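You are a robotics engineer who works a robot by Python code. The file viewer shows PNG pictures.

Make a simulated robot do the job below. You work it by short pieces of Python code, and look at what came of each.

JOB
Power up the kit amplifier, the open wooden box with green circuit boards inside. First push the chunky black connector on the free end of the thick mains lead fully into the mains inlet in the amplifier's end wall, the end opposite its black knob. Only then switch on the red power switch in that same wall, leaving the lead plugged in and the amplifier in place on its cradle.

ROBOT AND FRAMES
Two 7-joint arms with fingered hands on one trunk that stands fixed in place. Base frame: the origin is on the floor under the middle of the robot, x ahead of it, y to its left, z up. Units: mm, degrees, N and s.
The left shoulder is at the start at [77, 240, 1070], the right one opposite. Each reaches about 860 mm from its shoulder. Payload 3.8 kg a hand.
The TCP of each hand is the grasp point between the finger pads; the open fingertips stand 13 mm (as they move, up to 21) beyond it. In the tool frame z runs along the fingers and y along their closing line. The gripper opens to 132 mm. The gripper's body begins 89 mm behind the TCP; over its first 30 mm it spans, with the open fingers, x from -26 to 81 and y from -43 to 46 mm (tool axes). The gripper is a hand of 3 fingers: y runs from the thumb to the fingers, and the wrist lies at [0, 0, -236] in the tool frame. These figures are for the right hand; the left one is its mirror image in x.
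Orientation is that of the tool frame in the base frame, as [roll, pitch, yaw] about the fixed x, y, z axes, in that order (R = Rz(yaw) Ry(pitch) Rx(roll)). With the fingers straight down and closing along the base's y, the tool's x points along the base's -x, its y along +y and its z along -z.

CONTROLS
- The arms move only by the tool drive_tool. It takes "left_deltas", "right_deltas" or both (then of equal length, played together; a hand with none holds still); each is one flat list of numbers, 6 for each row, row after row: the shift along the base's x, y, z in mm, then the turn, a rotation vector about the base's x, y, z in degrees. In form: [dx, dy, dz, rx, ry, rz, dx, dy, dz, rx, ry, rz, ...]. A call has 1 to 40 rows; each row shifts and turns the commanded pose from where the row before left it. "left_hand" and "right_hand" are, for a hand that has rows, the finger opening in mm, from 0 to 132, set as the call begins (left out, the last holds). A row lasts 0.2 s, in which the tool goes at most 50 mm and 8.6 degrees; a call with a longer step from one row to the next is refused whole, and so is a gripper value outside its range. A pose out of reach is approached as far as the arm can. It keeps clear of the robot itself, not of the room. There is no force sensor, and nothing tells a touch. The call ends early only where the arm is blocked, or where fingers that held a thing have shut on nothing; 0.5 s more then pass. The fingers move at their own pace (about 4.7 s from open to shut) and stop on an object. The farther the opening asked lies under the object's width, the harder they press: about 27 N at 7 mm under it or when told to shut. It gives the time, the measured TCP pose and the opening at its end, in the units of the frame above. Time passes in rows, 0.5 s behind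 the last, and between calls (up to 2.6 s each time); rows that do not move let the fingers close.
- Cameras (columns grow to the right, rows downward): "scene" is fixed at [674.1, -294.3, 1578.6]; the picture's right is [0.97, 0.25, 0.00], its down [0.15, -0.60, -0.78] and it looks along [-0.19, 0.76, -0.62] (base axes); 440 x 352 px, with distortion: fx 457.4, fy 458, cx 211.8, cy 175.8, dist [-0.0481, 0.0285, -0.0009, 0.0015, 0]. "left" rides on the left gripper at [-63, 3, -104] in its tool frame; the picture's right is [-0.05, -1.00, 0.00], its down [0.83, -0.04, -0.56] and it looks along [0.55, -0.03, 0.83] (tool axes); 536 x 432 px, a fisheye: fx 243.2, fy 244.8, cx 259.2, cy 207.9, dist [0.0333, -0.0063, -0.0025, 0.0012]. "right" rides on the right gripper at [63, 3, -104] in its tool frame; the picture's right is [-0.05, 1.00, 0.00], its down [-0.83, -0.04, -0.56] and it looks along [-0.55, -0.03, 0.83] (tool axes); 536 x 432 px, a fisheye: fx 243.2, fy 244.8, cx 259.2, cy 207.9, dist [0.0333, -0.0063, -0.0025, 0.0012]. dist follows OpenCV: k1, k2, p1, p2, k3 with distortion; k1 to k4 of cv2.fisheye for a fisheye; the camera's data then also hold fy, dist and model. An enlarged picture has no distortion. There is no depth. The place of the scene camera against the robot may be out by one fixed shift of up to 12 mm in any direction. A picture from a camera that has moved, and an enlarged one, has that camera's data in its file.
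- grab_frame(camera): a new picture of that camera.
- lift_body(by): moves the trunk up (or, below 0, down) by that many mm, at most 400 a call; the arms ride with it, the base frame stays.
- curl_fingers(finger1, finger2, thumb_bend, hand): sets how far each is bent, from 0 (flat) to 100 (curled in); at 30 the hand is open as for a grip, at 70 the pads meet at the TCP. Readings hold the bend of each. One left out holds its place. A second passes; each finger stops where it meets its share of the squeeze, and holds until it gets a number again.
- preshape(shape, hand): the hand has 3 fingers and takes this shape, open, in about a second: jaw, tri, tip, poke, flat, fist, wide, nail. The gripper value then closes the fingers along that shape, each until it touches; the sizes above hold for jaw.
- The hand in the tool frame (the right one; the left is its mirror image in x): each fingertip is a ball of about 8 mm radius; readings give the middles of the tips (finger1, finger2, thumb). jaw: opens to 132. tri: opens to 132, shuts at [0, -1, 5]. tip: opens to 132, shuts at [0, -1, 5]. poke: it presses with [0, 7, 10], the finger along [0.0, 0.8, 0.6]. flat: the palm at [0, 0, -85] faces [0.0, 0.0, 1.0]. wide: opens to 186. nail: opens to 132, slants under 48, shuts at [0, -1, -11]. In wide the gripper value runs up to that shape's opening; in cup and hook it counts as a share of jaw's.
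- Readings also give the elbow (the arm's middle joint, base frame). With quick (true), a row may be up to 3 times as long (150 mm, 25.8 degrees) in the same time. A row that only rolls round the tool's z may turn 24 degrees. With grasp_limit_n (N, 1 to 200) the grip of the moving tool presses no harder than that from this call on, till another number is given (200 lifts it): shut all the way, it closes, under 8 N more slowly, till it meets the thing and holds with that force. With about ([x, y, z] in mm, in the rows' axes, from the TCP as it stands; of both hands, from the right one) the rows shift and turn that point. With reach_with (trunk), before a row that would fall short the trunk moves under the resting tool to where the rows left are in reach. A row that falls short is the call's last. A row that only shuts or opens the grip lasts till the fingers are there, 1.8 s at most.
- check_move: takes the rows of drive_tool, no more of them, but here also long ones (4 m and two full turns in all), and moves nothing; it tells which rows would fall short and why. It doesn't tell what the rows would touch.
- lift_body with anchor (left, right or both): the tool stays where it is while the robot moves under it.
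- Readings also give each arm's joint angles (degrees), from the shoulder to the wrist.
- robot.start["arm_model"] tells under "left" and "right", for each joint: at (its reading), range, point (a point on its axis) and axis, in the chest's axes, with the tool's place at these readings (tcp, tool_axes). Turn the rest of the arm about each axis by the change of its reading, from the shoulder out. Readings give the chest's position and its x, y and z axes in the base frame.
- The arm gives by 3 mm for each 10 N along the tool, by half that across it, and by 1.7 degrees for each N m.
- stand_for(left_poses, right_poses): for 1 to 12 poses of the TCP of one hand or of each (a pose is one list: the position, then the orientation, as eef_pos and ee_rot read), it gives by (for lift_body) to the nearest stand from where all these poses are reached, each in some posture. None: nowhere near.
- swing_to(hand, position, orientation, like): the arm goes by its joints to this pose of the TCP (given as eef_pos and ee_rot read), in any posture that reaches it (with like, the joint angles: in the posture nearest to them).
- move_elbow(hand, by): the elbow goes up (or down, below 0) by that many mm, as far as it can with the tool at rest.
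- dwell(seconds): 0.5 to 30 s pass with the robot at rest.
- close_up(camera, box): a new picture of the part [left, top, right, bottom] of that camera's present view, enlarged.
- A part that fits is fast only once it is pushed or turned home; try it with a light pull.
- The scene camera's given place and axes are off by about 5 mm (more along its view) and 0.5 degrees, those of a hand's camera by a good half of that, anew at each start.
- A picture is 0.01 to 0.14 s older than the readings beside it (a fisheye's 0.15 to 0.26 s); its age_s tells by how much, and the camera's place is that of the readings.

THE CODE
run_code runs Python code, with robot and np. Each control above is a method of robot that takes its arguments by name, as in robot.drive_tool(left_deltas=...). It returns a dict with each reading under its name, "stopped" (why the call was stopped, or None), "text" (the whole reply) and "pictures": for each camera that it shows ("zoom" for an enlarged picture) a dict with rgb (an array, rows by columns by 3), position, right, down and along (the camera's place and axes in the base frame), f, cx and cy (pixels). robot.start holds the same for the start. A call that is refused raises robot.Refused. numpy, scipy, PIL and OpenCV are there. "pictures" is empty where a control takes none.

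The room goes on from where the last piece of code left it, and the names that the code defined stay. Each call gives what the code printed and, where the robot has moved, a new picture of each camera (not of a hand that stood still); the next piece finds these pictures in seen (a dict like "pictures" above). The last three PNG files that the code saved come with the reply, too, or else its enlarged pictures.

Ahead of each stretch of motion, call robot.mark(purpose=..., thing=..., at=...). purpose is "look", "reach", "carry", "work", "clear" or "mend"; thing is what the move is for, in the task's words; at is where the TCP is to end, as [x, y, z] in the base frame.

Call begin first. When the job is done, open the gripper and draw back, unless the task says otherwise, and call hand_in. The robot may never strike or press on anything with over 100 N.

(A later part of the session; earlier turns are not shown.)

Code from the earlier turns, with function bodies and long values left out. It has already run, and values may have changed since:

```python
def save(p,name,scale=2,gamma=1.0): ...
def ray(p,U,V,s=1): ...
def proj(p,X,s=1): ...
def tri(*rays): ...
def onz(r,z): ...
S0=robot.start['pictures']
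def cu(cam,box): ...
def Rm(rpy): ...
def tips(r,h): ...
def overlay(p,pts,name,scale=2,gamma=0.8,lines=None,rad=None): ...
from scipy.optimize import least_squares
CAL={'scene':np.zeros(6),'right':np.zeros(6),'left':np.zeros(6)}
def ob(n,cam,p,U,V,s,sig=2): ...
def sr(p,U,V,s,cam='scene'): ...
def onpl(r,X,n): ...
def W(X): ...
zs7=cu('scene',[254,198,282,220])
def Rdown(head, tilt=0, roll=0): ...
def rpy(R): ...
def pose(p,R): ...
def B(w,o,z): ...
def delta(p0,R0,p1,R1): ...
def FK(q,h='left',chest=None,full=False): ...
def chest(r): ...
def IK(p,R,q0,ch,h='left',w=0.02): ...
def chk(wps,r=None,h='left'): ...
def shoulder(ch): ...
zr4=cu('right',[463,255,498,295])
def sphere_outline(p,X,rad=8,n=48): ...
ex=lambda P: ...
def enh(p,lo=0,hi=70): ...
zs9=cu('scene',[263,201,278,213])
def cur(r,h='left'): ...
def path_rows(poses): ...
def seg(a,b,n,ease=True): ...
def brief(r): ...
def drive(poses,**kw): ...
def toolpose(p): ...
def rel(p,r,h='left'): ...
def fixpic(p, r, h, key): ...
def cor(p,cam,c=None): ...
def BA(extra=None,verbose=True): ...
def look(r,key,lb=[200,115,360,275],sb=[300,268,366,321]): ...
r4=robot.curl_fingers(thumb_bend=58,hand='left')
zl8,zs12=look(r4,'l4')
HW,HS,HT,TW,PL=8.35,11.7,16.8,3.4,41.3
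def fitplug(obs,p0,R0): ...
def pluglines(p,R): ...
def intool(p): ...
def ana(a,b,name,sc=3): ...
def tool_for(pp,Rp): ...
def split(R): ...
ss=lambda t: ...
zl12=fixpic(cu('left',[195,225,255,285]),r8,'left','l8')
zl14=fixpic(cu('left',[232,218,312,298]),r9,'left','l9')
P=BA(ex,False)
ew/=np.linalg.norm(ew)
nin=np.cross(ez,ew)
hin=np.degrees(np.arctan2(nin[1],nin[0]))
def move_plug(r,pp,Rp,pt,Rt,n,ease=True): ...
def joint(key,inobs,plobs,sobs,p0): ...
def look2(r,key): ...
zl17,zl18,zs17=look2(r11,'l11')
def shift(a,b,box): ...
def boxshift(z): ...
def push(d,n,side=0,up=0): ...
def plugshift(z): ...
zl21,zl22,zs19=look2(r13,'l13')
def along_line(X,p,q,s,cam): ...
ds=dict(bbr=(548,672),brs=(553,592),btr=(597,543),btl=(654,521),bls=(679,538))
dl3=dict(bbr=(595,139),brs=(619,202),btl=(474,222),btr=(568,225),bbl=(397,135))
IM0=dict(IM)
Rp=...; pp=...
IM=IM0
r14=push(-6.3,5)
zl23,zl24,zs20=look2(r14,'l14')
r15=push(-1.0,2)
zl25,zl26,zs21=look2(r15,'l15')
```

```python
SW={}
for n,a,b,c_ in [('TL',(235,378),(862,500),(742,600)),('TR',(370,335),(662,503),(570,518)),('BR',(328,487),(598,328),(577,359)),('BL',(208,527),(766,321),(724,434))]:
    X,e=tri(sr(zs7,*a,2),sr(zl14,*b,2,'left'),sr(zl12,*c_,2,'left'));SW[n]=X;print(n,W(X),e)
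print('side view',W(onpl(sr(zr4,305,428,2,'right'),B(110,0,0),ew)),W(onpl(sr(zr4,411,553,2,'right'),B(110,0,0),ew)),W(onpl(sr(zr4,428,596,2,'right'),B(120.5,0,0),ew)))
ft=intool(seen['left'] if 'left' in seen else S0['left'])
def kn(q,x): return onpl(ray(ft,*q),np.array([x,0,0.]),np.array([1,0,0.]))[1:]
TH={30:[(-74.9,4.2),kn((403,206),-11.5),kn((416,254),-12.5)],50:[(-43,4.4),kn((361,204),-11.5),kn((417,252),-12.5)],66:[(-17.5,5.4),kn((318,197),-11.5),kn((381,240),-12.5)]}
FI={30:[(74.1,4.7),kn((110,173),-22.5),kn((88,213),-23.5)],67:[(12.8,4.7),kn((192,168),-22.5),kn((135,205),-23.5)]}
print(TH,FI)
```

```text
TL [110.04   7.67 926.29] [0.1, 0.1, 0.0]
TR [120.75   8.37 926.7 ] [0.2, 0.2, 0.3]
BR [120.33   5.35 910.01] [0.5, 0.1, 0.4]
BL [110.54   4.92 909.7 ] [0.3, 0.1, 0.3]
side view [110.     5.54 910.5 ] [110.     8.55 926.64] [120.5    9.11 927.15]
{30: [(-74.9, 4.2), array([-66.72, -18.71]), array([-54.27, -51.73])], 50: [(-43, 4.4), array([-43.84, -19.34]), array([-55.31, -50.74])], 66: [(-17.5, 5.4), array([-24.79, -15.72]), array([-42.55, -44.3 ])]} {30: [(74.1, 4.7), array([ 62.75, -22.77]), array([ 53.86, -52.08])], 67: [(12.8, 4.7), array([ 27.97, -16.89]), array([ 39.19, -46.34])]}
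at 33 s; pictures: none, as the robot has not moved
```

```python
robot.mark(purpose='clear',thing='black mains connector',at=[629,425,925])
r=push(1.8,1)
r16=robot.curl_fingers(finger1=47,finger2=47,thumb_bend=60,hand='left');brief(r16)
print([W(t) for t in tips(r16,'left')])
zl27,zl28,zs22=look2(r16,'l16')
print('box',boxshift(zs22),'plug',plugshift(zs22))
z2e=cu('scene',[220,150,440,326]);save(z2e,'b.png',3,0.7)
```

```text
t 33.1 stopped None
  left_eef_pos [628.9, 425.0, 924.9]
  left_ee_rot [-174.9, 0.0, 131.9]
  left_opening 14.9
  left_shape fingers
  left_bend [69.0, 69.0, 67.0]
  left_fingertips [[-11.6, 10.8, 5.6], [12.5, 10.8, 3.7], [0.2, -17.1, 5.4]]
  left_joint angles [110.5, 66.4, -65.2, 43.8, -88.3, 104.0, -134.5]
  chest position [43.0, 0.6, 1064.3]
TCP [138.88  30.76 924.9 ] FK [138.81  29.83 925.81]
t 34.2 stopped None
  left_eef_pos [629.1, 425.1, 924.8]
  left_ee_rot [-174.9, 0.0, 131.8]
  left_opening 57.3
  left_shape fingers
  left_bend [47.0, 47.0, 60.0]
  left_fingertips [[-11.9, 45.1, 5.6], [11.6, 44.5, 4.9], [0.0, -26.3, 3.7]]
  left_joint angles [110.5, 66.4, -65.2, 43.7, -88.3, 104.0, -134.7]
  chest position [43.0, 0.7, 1064.3]
[array([183.54,  42.63, 915.21]), array([182.96,  19.13, 915.96]), array([112.57,  30.87, 923.45])]
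box (array([0.06, 0.44]), 1.0) plug (array([0.3 , 0.57]), array([0.38, 0.81]), 0.99)
at 34 s; pictures: scene, left, a.png, c.png, b.png
```

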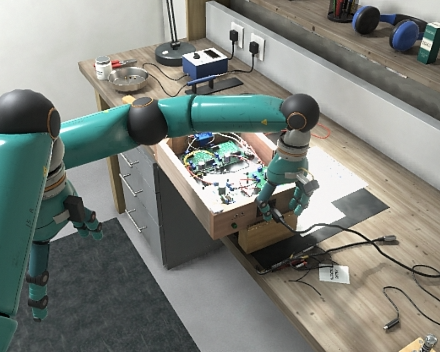

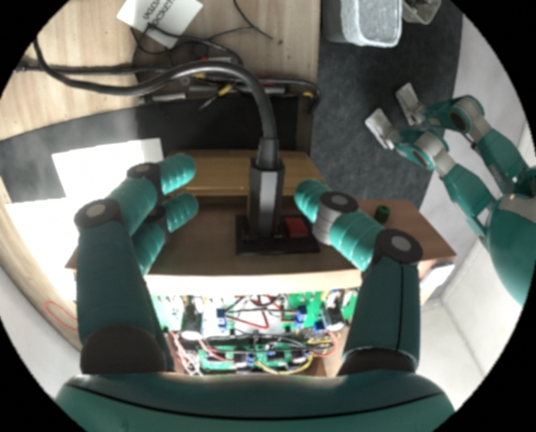

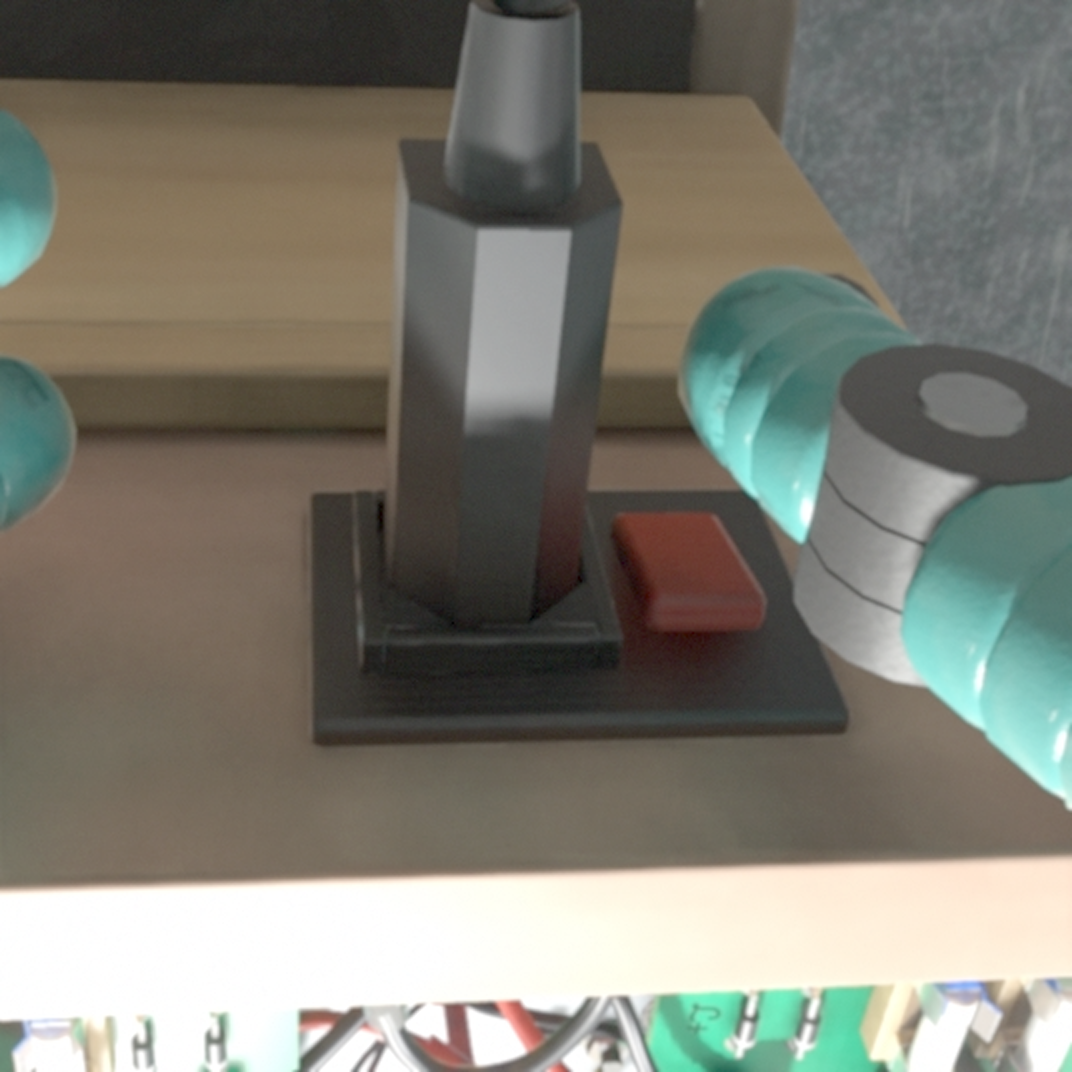

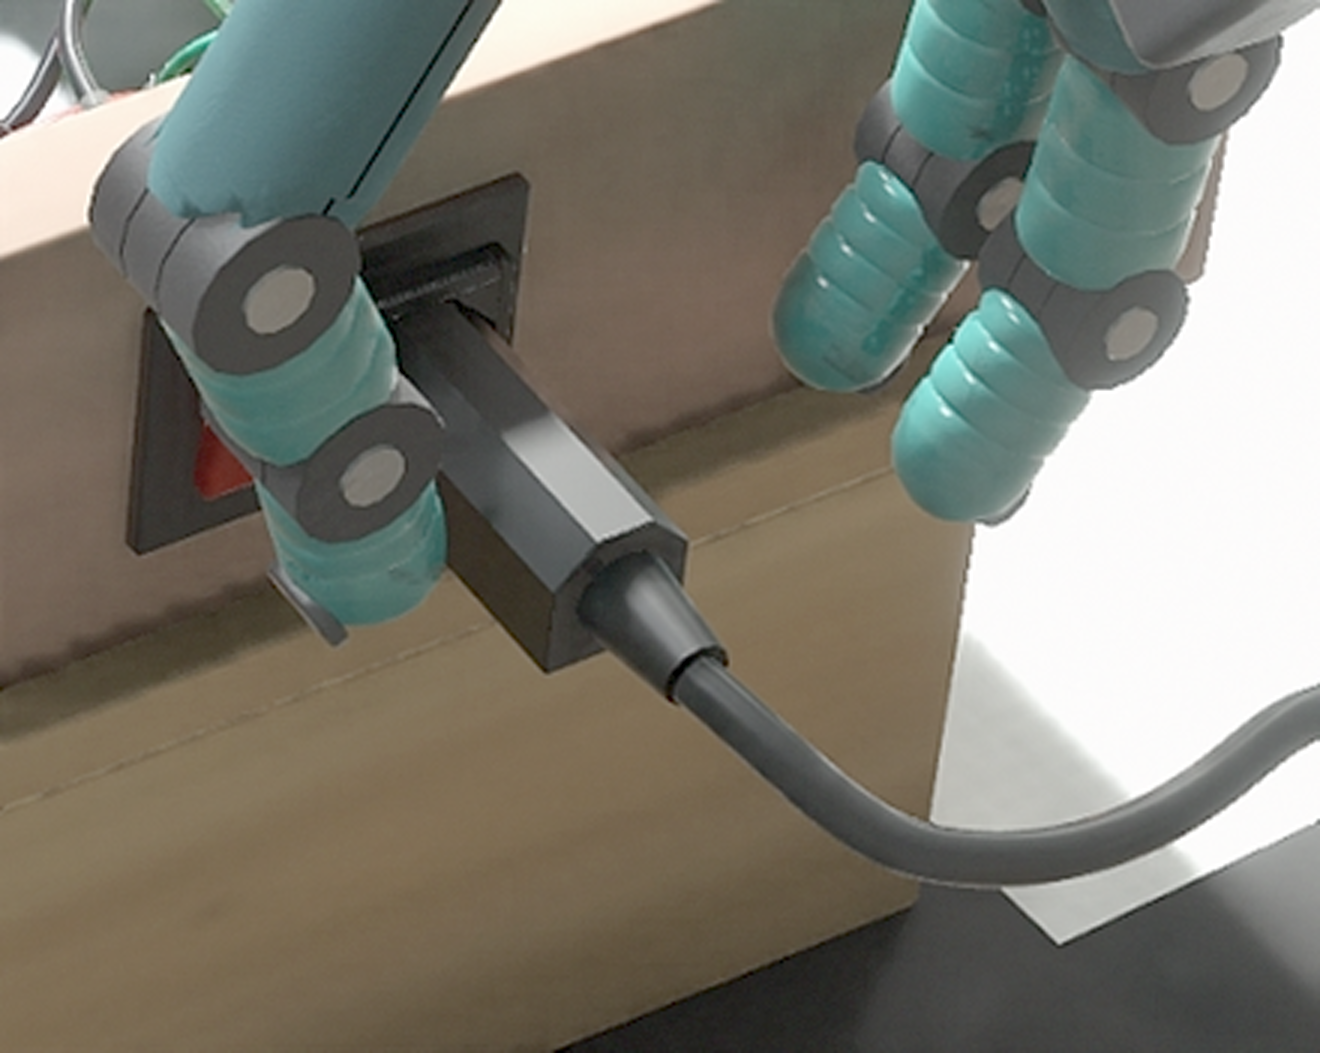

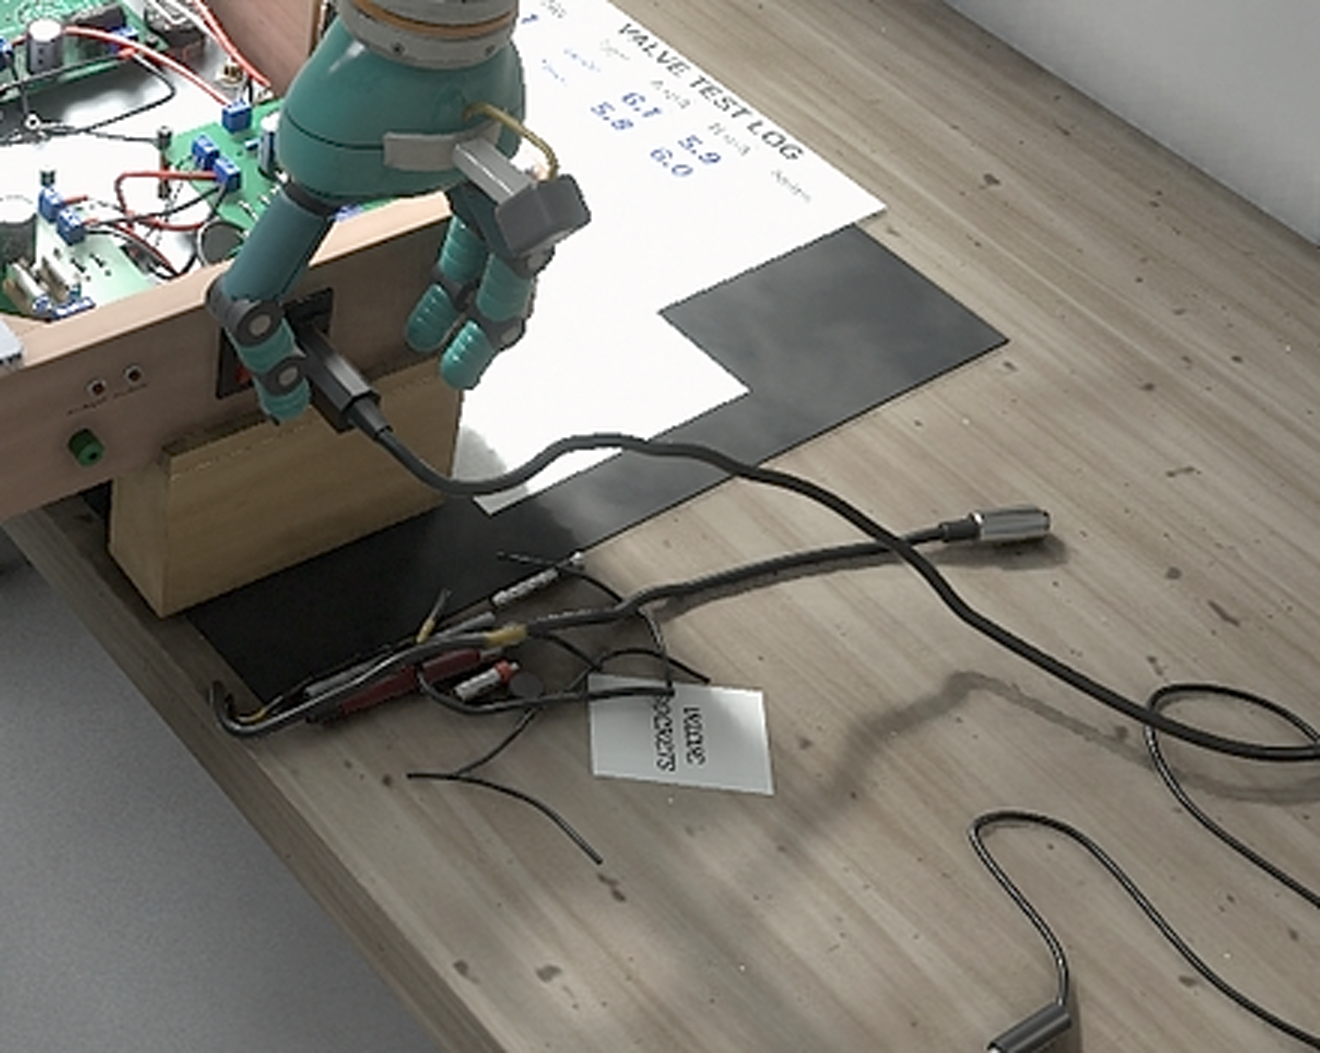

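```python
p,R=cur(r16);fl=fixpic(dict(seen['left']),r16,'left','l16')
K={}
for n,a,b in [('thD',sr(zl27,972,405,2,'left'),(373,476)),('thM',sr(fl,400,244,1,'left'),(279,299)),('f1D',sr(fl,143,171,1,'left'),(1131,334)),('f1M',sr(fl,96,210,1,'left'),(1219,80)),('thTip',sr(zl27,787,365,2,'left'),(385,565))]:
    X,e=tri(a,sr(zs22,*b,3));K[n]=R.T@(X-p);print(n,K[n],W(X),e)
print('lead',[W(onz(sr(z2e,*q,3),918)) for q in [(385,435),(450,487),(520,475),(590,440),(700,455)]])
tt=np.array([0,-26.3,4.0])
for yaw,pitch,roll in [(-12,25,5),(-14,28,8),(-15,25,8)]:
    Rs=Rdown(hin+yaw,pitch,roll);pt=B(114.7,13,925)-Rs@tt
    print(yaw,pitch,roll,IK(pt,Rs,np.array(r16['left_joint angles']),chest(r16)),IK(pt-nin*15,Rs,np.array(r16['left_joint angles']),chest(r16))[0][3])
    an=np.linspace(0,6.28,40)
    for n,xx,rad in(('thD',11,8.7),('thM',12.5,10),('f1D',22.5,8.5),('f1M',23.5,9.5)):
        pts=np.c_[np.full(40,xx),K[n][1]+rad*np.cos(an),K[n][2]+rad*np.sin(an)]@Rs.T+pt
        w=np.array([W(x) for x in pts]);print('  ',n,w[w[:,1].argmin()])
    print('   tips',[W(Rs@np.array(t)+pt) for t in r16['left_fingertips']],'cam',W(Rs@[-81,0,-95]+pt),'nail',W(Rs@[5,-35,12]+pt))
```

```text
thD [ -9.86 -35.18 -16.74] [105.56  40.74 944.61] [0.5, 0.5]
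thM [-10.18 -51.7  -45.41] [ 91.66  41.08 974.63] [0.7, 0.7]
f1D [-22.14  49.79 -18.86] [190.41  52.86 939.16] [1.4, 1.4]
f1M [-26.9   48.6  -55.66] [192.51  57.61 975.92] [1.4, 1.4]
thTip [ -2.99 -26.78   2.22] [112.24  33.86 924.97] [0.9, 0.9]
lead [array([136.61,  58.22, 918.  ]), array([141.96,  89.93, 918.  ]), array([166.95,  96.39, 918.  ]), array([199.27,  93.73, 918.  ]), array([228.78, 117.55, 918.  ])]
-12 25 5 (array([ 115.11,   62.49,  -76.82,   54.81, -104.69,  109.06, -137.49]), np.float64(0.0007909037783427526), np.float64(0.000955488324377772)) 50.74522630289513
   thD [101.71   5.23 940.53]
   thM [ 80.64  10.57 964.67]
   f1D [185.72  16.62 954.17]
   f1M [178.07  29.47 986.91]
   tips [array([181.76,  40.28, 924.17]), array([185.49,  19.58, 934.68]), array([114.65,  13.12, 925.27])] cam [107.76 130.18 982.23] nail [108.61   3.3  919.2 ]
-14 28 8 (array([ 115.  ,   63.6 ,  -77.69,   60.56, -107.4 ,  108.71, -136.28]), np.float64(0.0018141243337677555), np.float64(0.001410045426610264)) 56.79997464222333
   thD [100.     5.06 940.64]
   thM [ 77.09  10.07 963.4 ]
   f1D [182.31  21.94 958.48]
   f1M [171.89  35.57 990.22]
   tips [array([180.03,  44.16, 926.79]), array([184.31,  24.14, 938.36]), array([114.63,  13.13, 925.26])] cam [ 97.75 131.69 976.77] nail [109.53   2.74 919.28]
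-15 25 8 (array([ 114.26,   65.56,  -75.9 ,   62.53, -106.11,  107.27, -136.51]), np.float64(0.0022266186290607207), np.float64(0.0015390758446924208)) 59.02640088665583
   thD [100.35   4.02 940.4 ]
   thM [ 77.67   7.47 963.67]
   f1D [182.6   21.44 958.03]
   f1M [172.38  33.26 990.56]
   tips [array([179.51,  45.18, 927.54]), array([184.28,  24.68, 938.02]), array([114.63,  13.11, 925.27])] cam [ 96.42 128.6  982.94] nail [109.63   2.95 918.84]
at 34 s; pictures: none, as the robot has not moved
```

```python
zn1=cu('scene',[259,213,275,226]);zn2=fixpic(cu('left',[290,170,345,225]),r16,'left','l16')
save(zn1,'a.png',2,0.6);save(zn2,'b.png',2,0.6)
X,e=tri(sr(zl27,838,275,2,'left'),sr(zs22,340,643,3));print(R.T@(X-p),e)
for q,x in (((340,643),-6),((268,575),6),((348,632),-6)):
    print(R.T@(onpl(sr(zs22,*q,3),p+R[:,0]*x,R[:,0])-p))
p4,R4=cur(r4)
for q,x in (((826,597),5),((812,586),5),((863,560),6),((863,540),6)):
    print('r4',R4.T@(onpl(sr(zs12,*q,3),p4+R4[:,0]*x,R4[:,0])-p4))
print('r4 ball',R4.T@(onpl(sr(zs12,778,500,3),p4,R4[:,0])-p4),'knuckle',R4.T@(onpl(sr(zs12,863,457,3),p4+R4[:,0]*10,R4[:,0])-p4))
```

```text
[ -6.17 -32.23   9.96] [0.3, 0.3]
[ -6.   -32.42   9.68]
[  6.   -33.67   9.63]
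[ -6.   -31.64   8.42]
r4 [  5.   -35.9   14.27]
r4 [  5.   -34.43  12.56]
r4 [  6.  -39.4   6.6]
r4 [  6.   -39.31   3.32]
r4 ball [  0.   -31.01   4.96] knuckle [ 10.   -38.6  -15.09]
at 34 s; pictures: a.png, b.png
```

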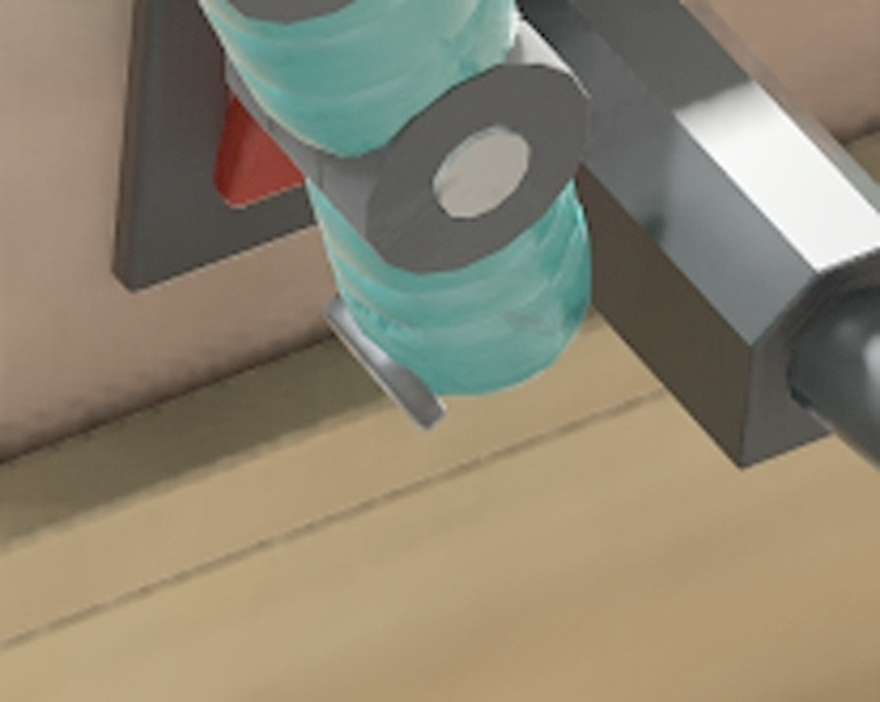

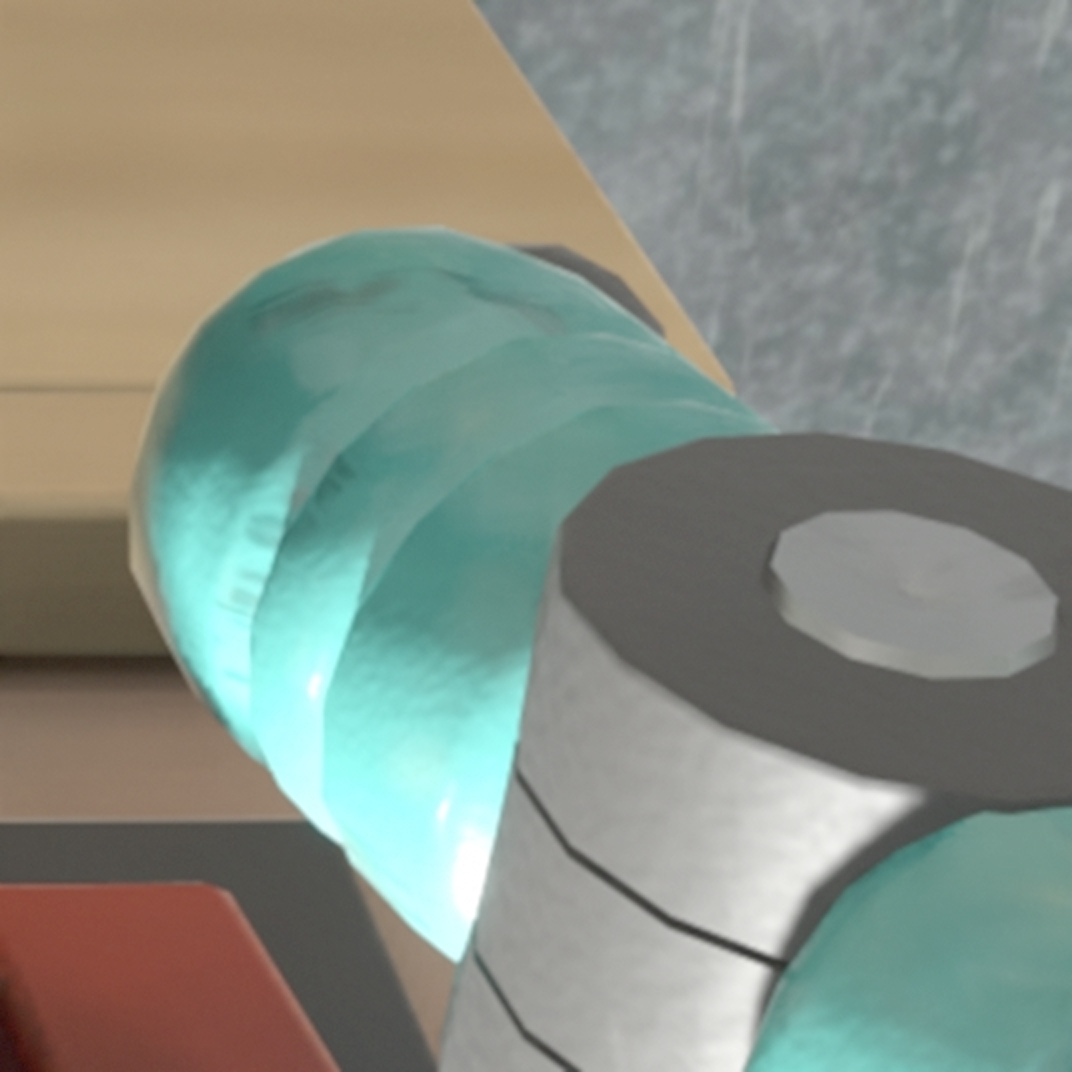

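```python
Rs=Rdown(hin-10,20,2)
p,R=cur(r16)
tp=seg((p+R@tt,R),(B(114.5,21,925.2),Rs),8)
ps=[(a-b@tt,b) for a,b in tp]
q=np.array(r16['left_joint angles'])
for a,b in ps:
    q=IK(a,b,q,chest(r16))[0];print([W(b@np.array(t)+a) for t in r16['left_fingertips']],q[[3,5,6]])
c=robot.check_move(left_deltas=path_rows(ps+[(ps[-1][0]+nin*10,Rs)]).ravel().tolist())['text'];print(c)
if c.startswith('every row'):
    robot.mark(purpose='reach',thing='red power switch',at=ps[-1][0].round(1).tolist())
    r17=drive(ps);print([W(t) for t in tips(r17,'left')])
    zl29=fixpic(cu('left',[240,135,380,275]),r17,'left','l17');save(zl29,'a.png',2,0.55)
    zs23=cu('scene',[250,190,315,242]);save(zs23,'c.png',3,0.55)
```

```text
[array([183.54,  42.63, 915.21]), array([182.96,  19.13, 915.96]), array([112.57,  30.87, 923.45])] [  43.45  103.92 -134.72]
[array([183.58,  42.69, 915.59]), array([183.19,  19.2 , 916.68]), array([112.66,  30.45, 923.54])] [  43.5   104.17 -134.95]
[array([183.64,  42.87, 916.56]), array([183.75,  19.44, 918.54]), array([112.87,  29.34, 923.77])] [  43.7   104.8  -135.56]
[array([183.65,  43.16, 917.83]), array([184.43,  19.88, 921.08]), array([113.18,  27.78, 924.1 ])] [  44.14  105.63 -136.35]
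[array([183.57,  43.54, 919.15]), array([185.07,  20.55, 923.87]), array([113.52,  25.99, 924.47])] [  44.87  106.51 -137.19]
[array([183.39,  43.95, 920.32]), array([185.55,  21.37, 926.5 ]), array([113.87,  24.19, 924.84])] [  45.81  107.33 -137.94]
[array([183.14,  44.33, 921.21]), array([185.84,  22.19, 928.66]), array([114.18,  22.63, 925.17])] [  46.79  108.   -138.52]
[array([182.92,  44.61, 921.77]), array([185.98,  22.83, 930.11]), array([114.39,  21.52, 925.4 ])] [  47.58  108.46 -138.9 ]
[array([182.83,  44.71, 921.97]), array([186.01,  23.09, 930.64]), array([114.47,  21.1 , 925.48])] [  47.89  108.63 -139.04]
every row is in reach
left fingertips at the last pose, as now bent (base frame): [[664.0, 452.0, 922.0], [652.0, 471.0, 931.0], [597.0, 424.0, 926.0]]
t 36.1 stopped None
  left_eef_pos [626.1, 428.6, 930.7]
  left_ee_rot [177.7, -20.0, 122.0]
  left_opening 57.6
  left_shape fingers
  left_bend [47.0, 47.0, 60.0]
  left_fingertips [[-12.5, 45.8, 4.6], [12.1, 46.9, 4.7], [0.0, -26.3, 3.7]]
  left_joint angles [115.1, 61.7, -74.8, 49.1, -101.4, 108.7, -138.2]
  chest position [43.0, 0.6, 1064.3]
[array([182.66,  44.59, 923.83]), array([187.64,  21.97, 932.19]), array([113.7 ,  20.21, 926.23])]
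at 36 s; pictures: scene, left, a.png, c.png
```

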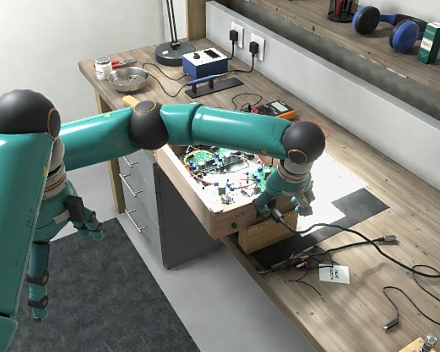

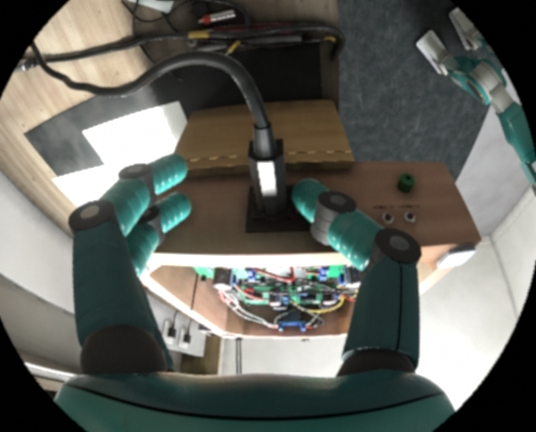

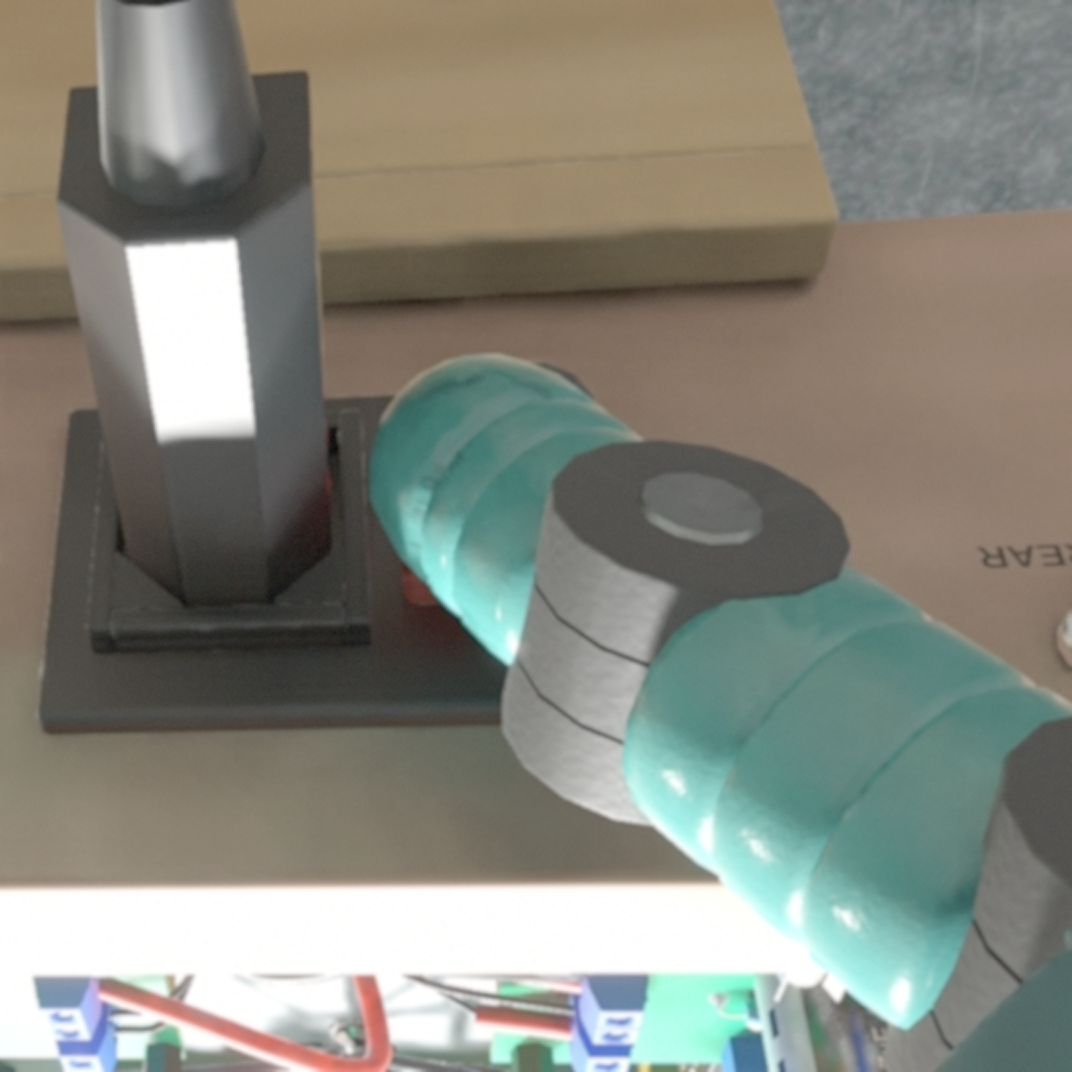

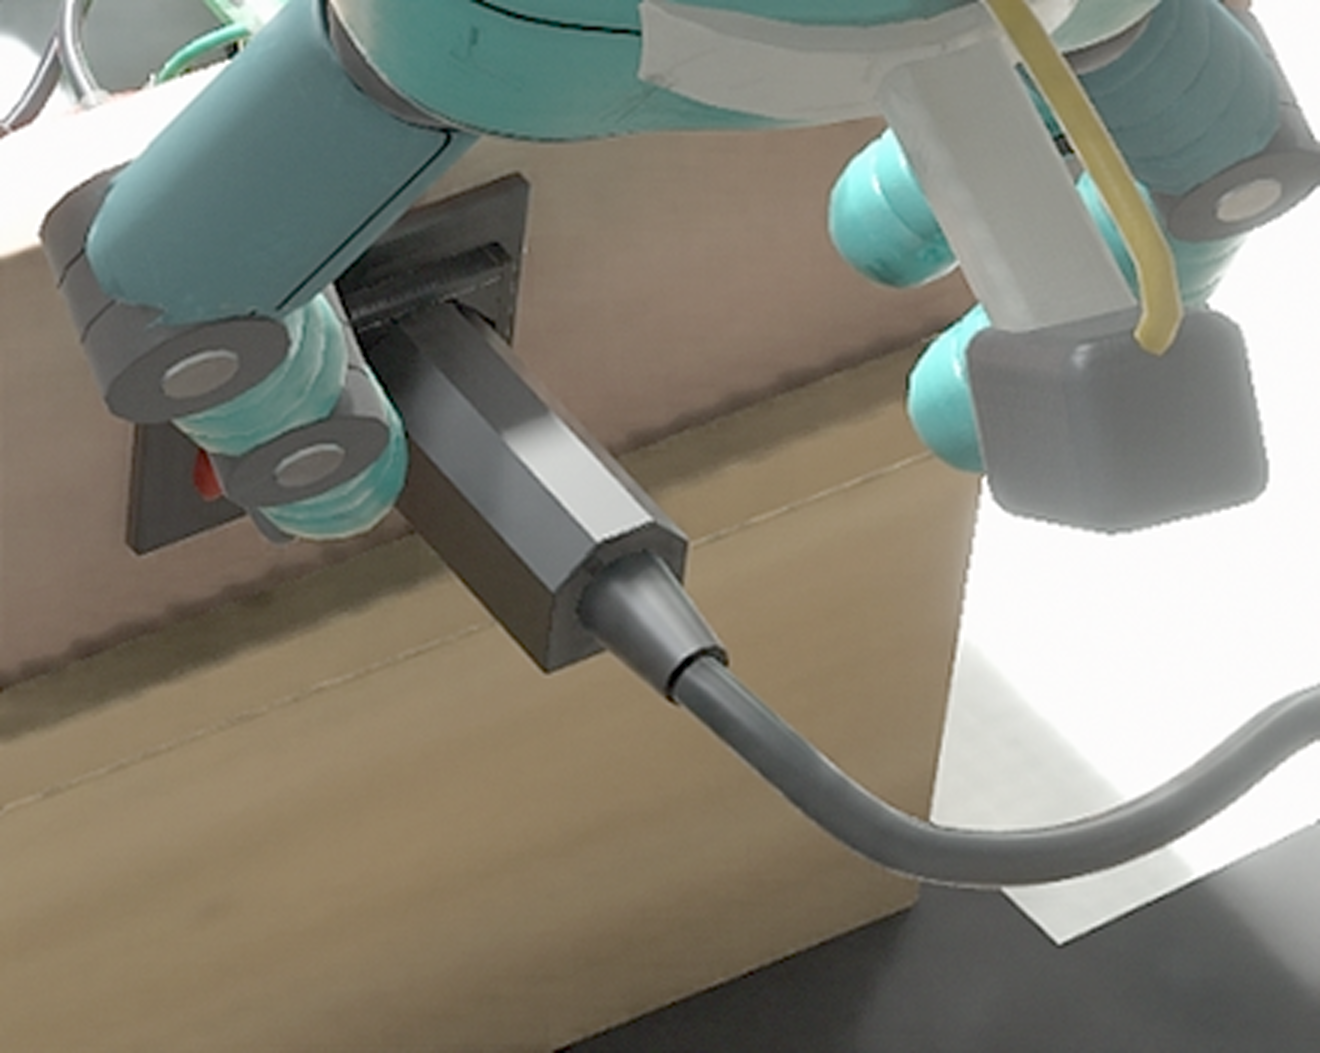

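```python
robot.mark(purpose='work',thing='red power switch',at=(cur(r17)[0]+nin*8).round(1).tolist())
r18=push(8.2,5,0.6,-1.0);print([W(t) for t in tips(r18,'left')])
zl30=fixpic(cu('left',[240,135,380,275]),r18,'left','l18');save(zl30,'a.png',2,0.55)
zs24=cu('scene',[250,190,315,242]);save(zs24,'c.png',3,0.55)
zr6=cu('right',[445,225,480,265]);save(zr6,'b.png',2,0.55)
print('plug',plugshift(zs24))
```

```text
t 37.3 stopped None
  left_eef_pos [623.3, 432.3, 931.1]
  left_ee_rot [177.7, -19.6, 122.2]
  left_opening 56.8
  left_shape fingers
  left_bend [47.0, 47.0, 59.0]
  left_fingertips [[-12.5, 45.8, 4.6], [12.1, 46.9, 4.7], [0.2, -24.9, 3.2]]
  left_joint angles [114.7, 62.9, -74.5, 50.7, -101.0, 108.6, -137.7]
  chest position [43.3, 0.1, 1064.2]
TCP [139.56  21.58 931.1 ] FK [139.18  20.7  930.57]
[array([183.09,  39.86, 924.31]), array([188.  ,  17.17, 932.51]), array([115.41,  15.93, 927.21])]
plug (array([0.47, 0.5 ]), array([0.34, 0.92]), 0.98)
at 37 s; pictures: scene, left, a.png, c.png, b.png
```

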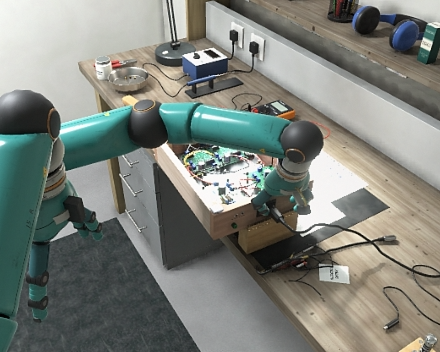

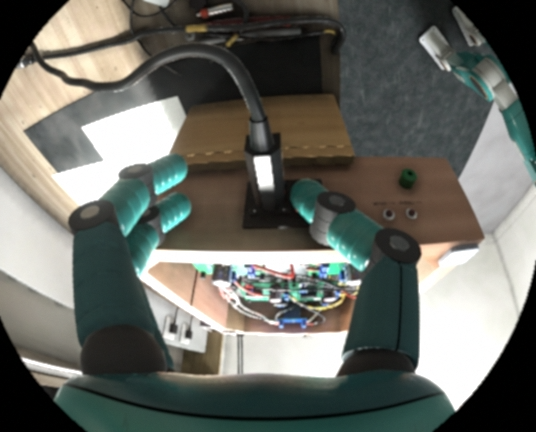

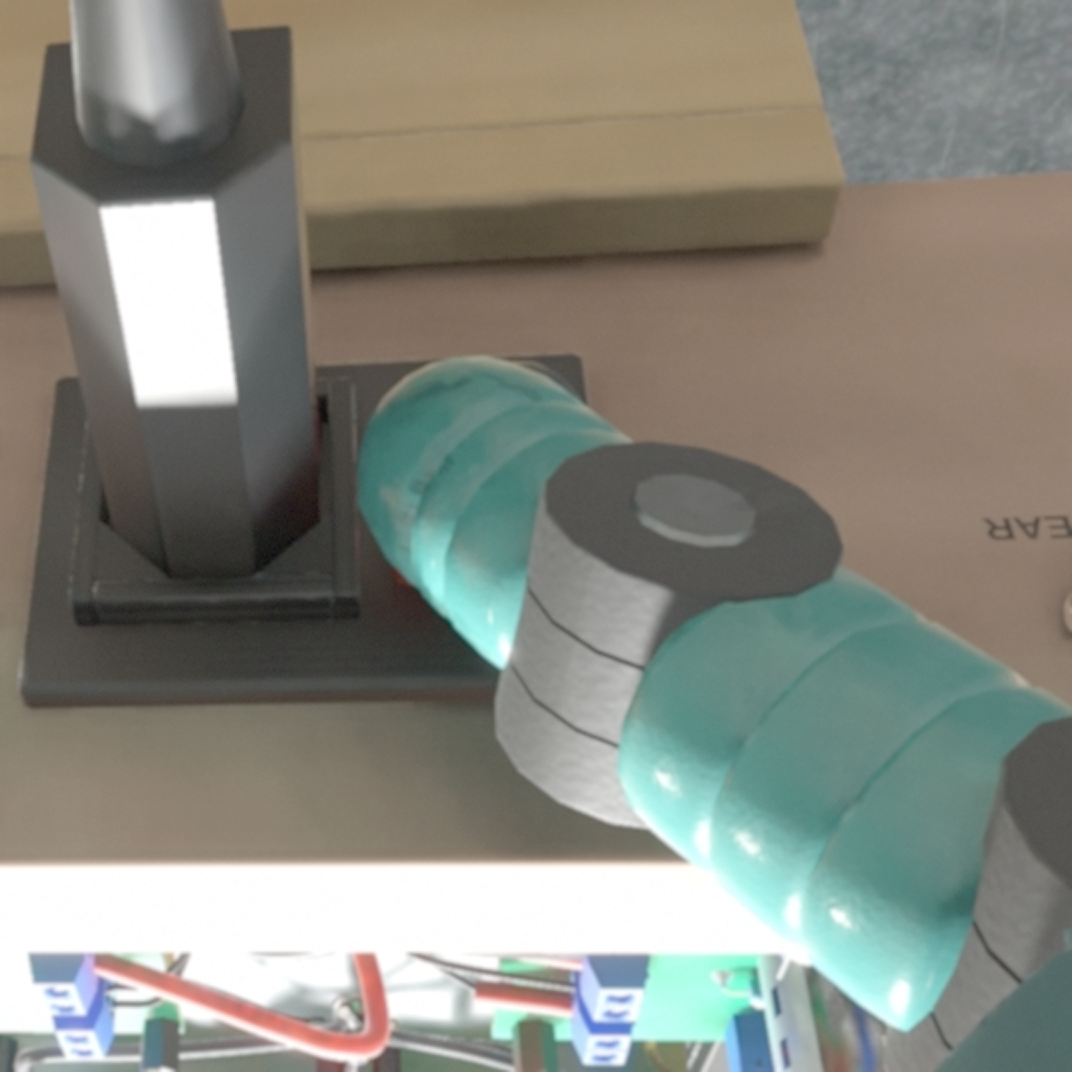

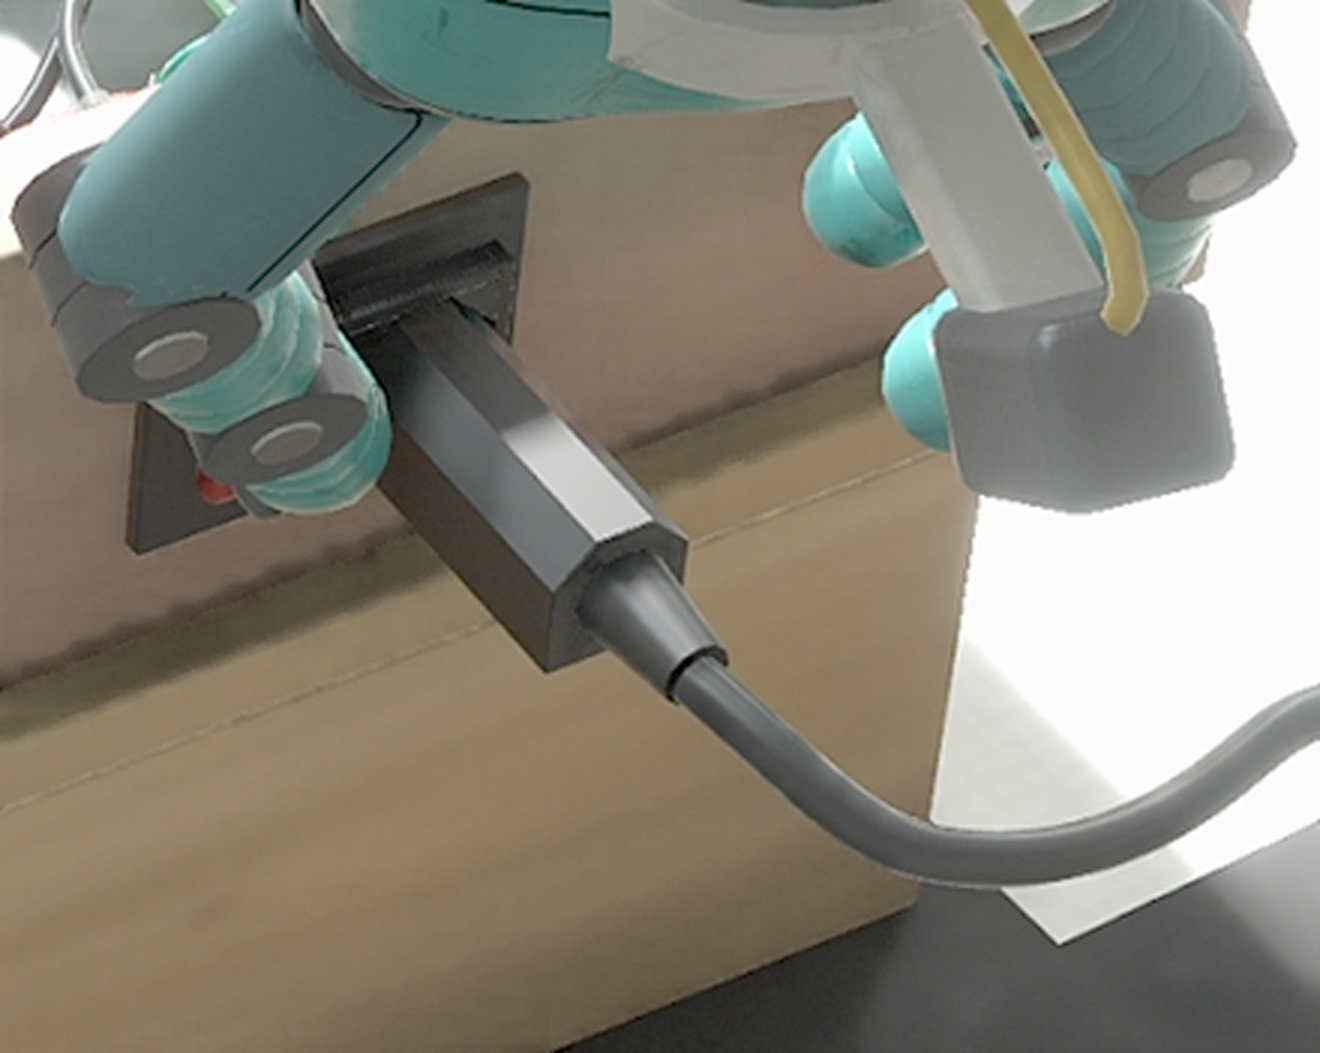

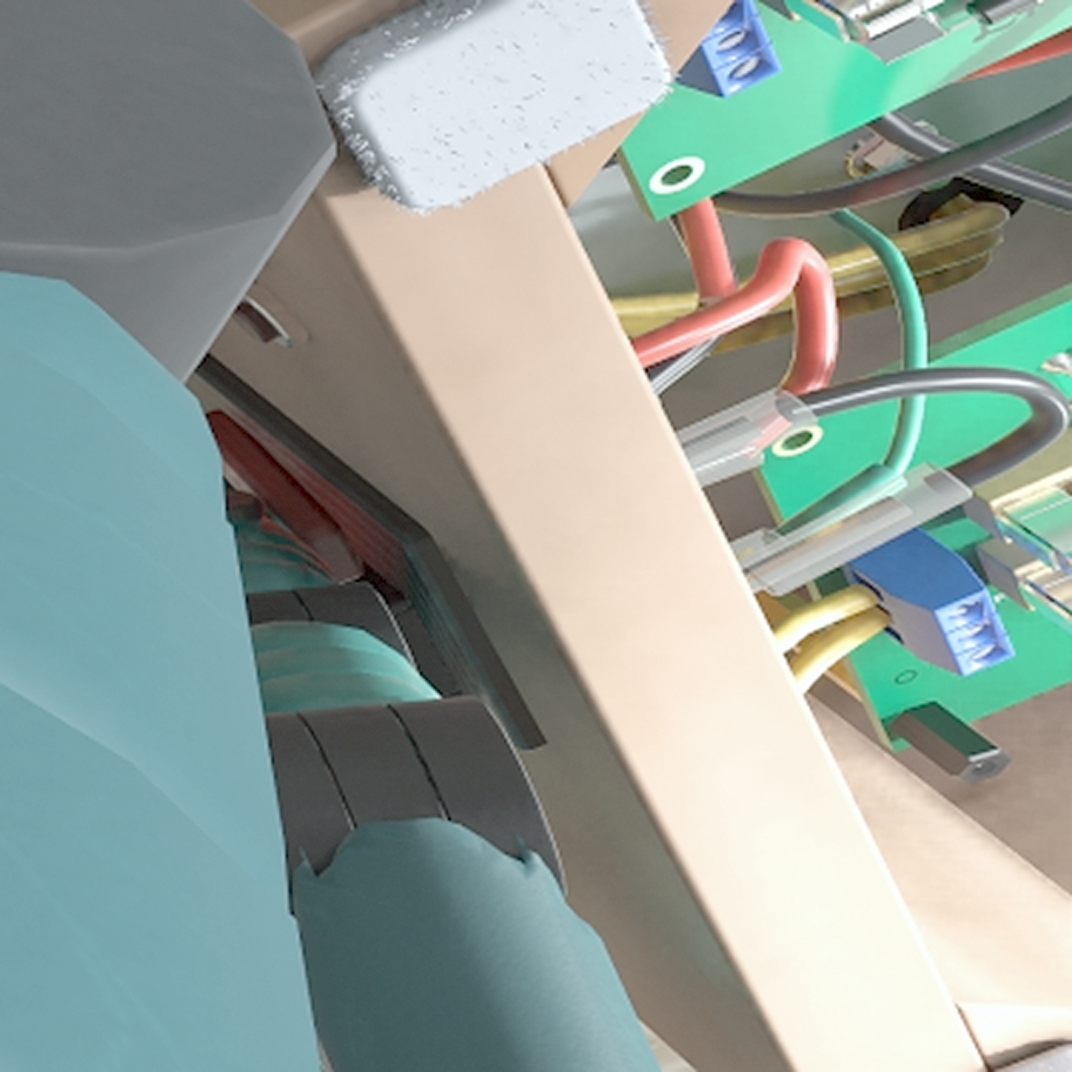

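```python
zr7=cu('right',[450,237,464,253]);save(zr7,'a.png',2,0.5)
zs25=cu('scene',[254,203,274,219]);save(zs25,'b.png',2,0.5)
# register the side view on the plate's corners
def reg(p,obs):
    def f(x):
        c=cor(p,'right',CAL['right']+np.r_[x[:2],0,0,0,0]);return np.concatenate([proj(c,X,2)[0]-q for X,q in obs])
    so=least_squares(f,np.zeros(2));print(so.x,so.fun);return cor(p,'right',CAL['right']+np.r_[so.x,0,0,0,0])
c6=reg(zr6,[(P['plTL']+0.45*nin,(405,544)),(P['plTR']+0.45*nin,(527,748))])
for n,q,w in [('sw bottom',(208,420),110),('sw top',(310,545),110),('nail',(260,508),110.5),('nail',(252,497),110.5),('nail',(228,495),110.5),('nail',(260,508),108)]:
    print(n,W(onpl(ray(c6,*q,2),B(w,0,0),ew)))
p,R=cur(r18)
print([W(p+R@(np.array([0.2,-24.9,3.2])+d)) for d in [(4.5,-4.7,8),(6,-4.7,8),(6,-6.7,5),(6,-8.5,1)]])
```

```text
[0.12 1.37] [ 1.52 -0.98 -1.6   1.03]
sw bottom [110.     4.67 911.13]
sw top [110.    7.8 929.1]
nail [110.5    8.13 922.68]
nail [110.5    7.79 921.16]
nail [110.5    9.25 919.79]
nail [108.     8.58 924.18]
[array([112.24,   8.32, 921.02]), array([112.48,   6.92, 921.52]), array([110.22,   7.54, 924.27]), array([108.08,   8.52, 927.96])]
at 37 s; pictures: a.png, b.png
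```

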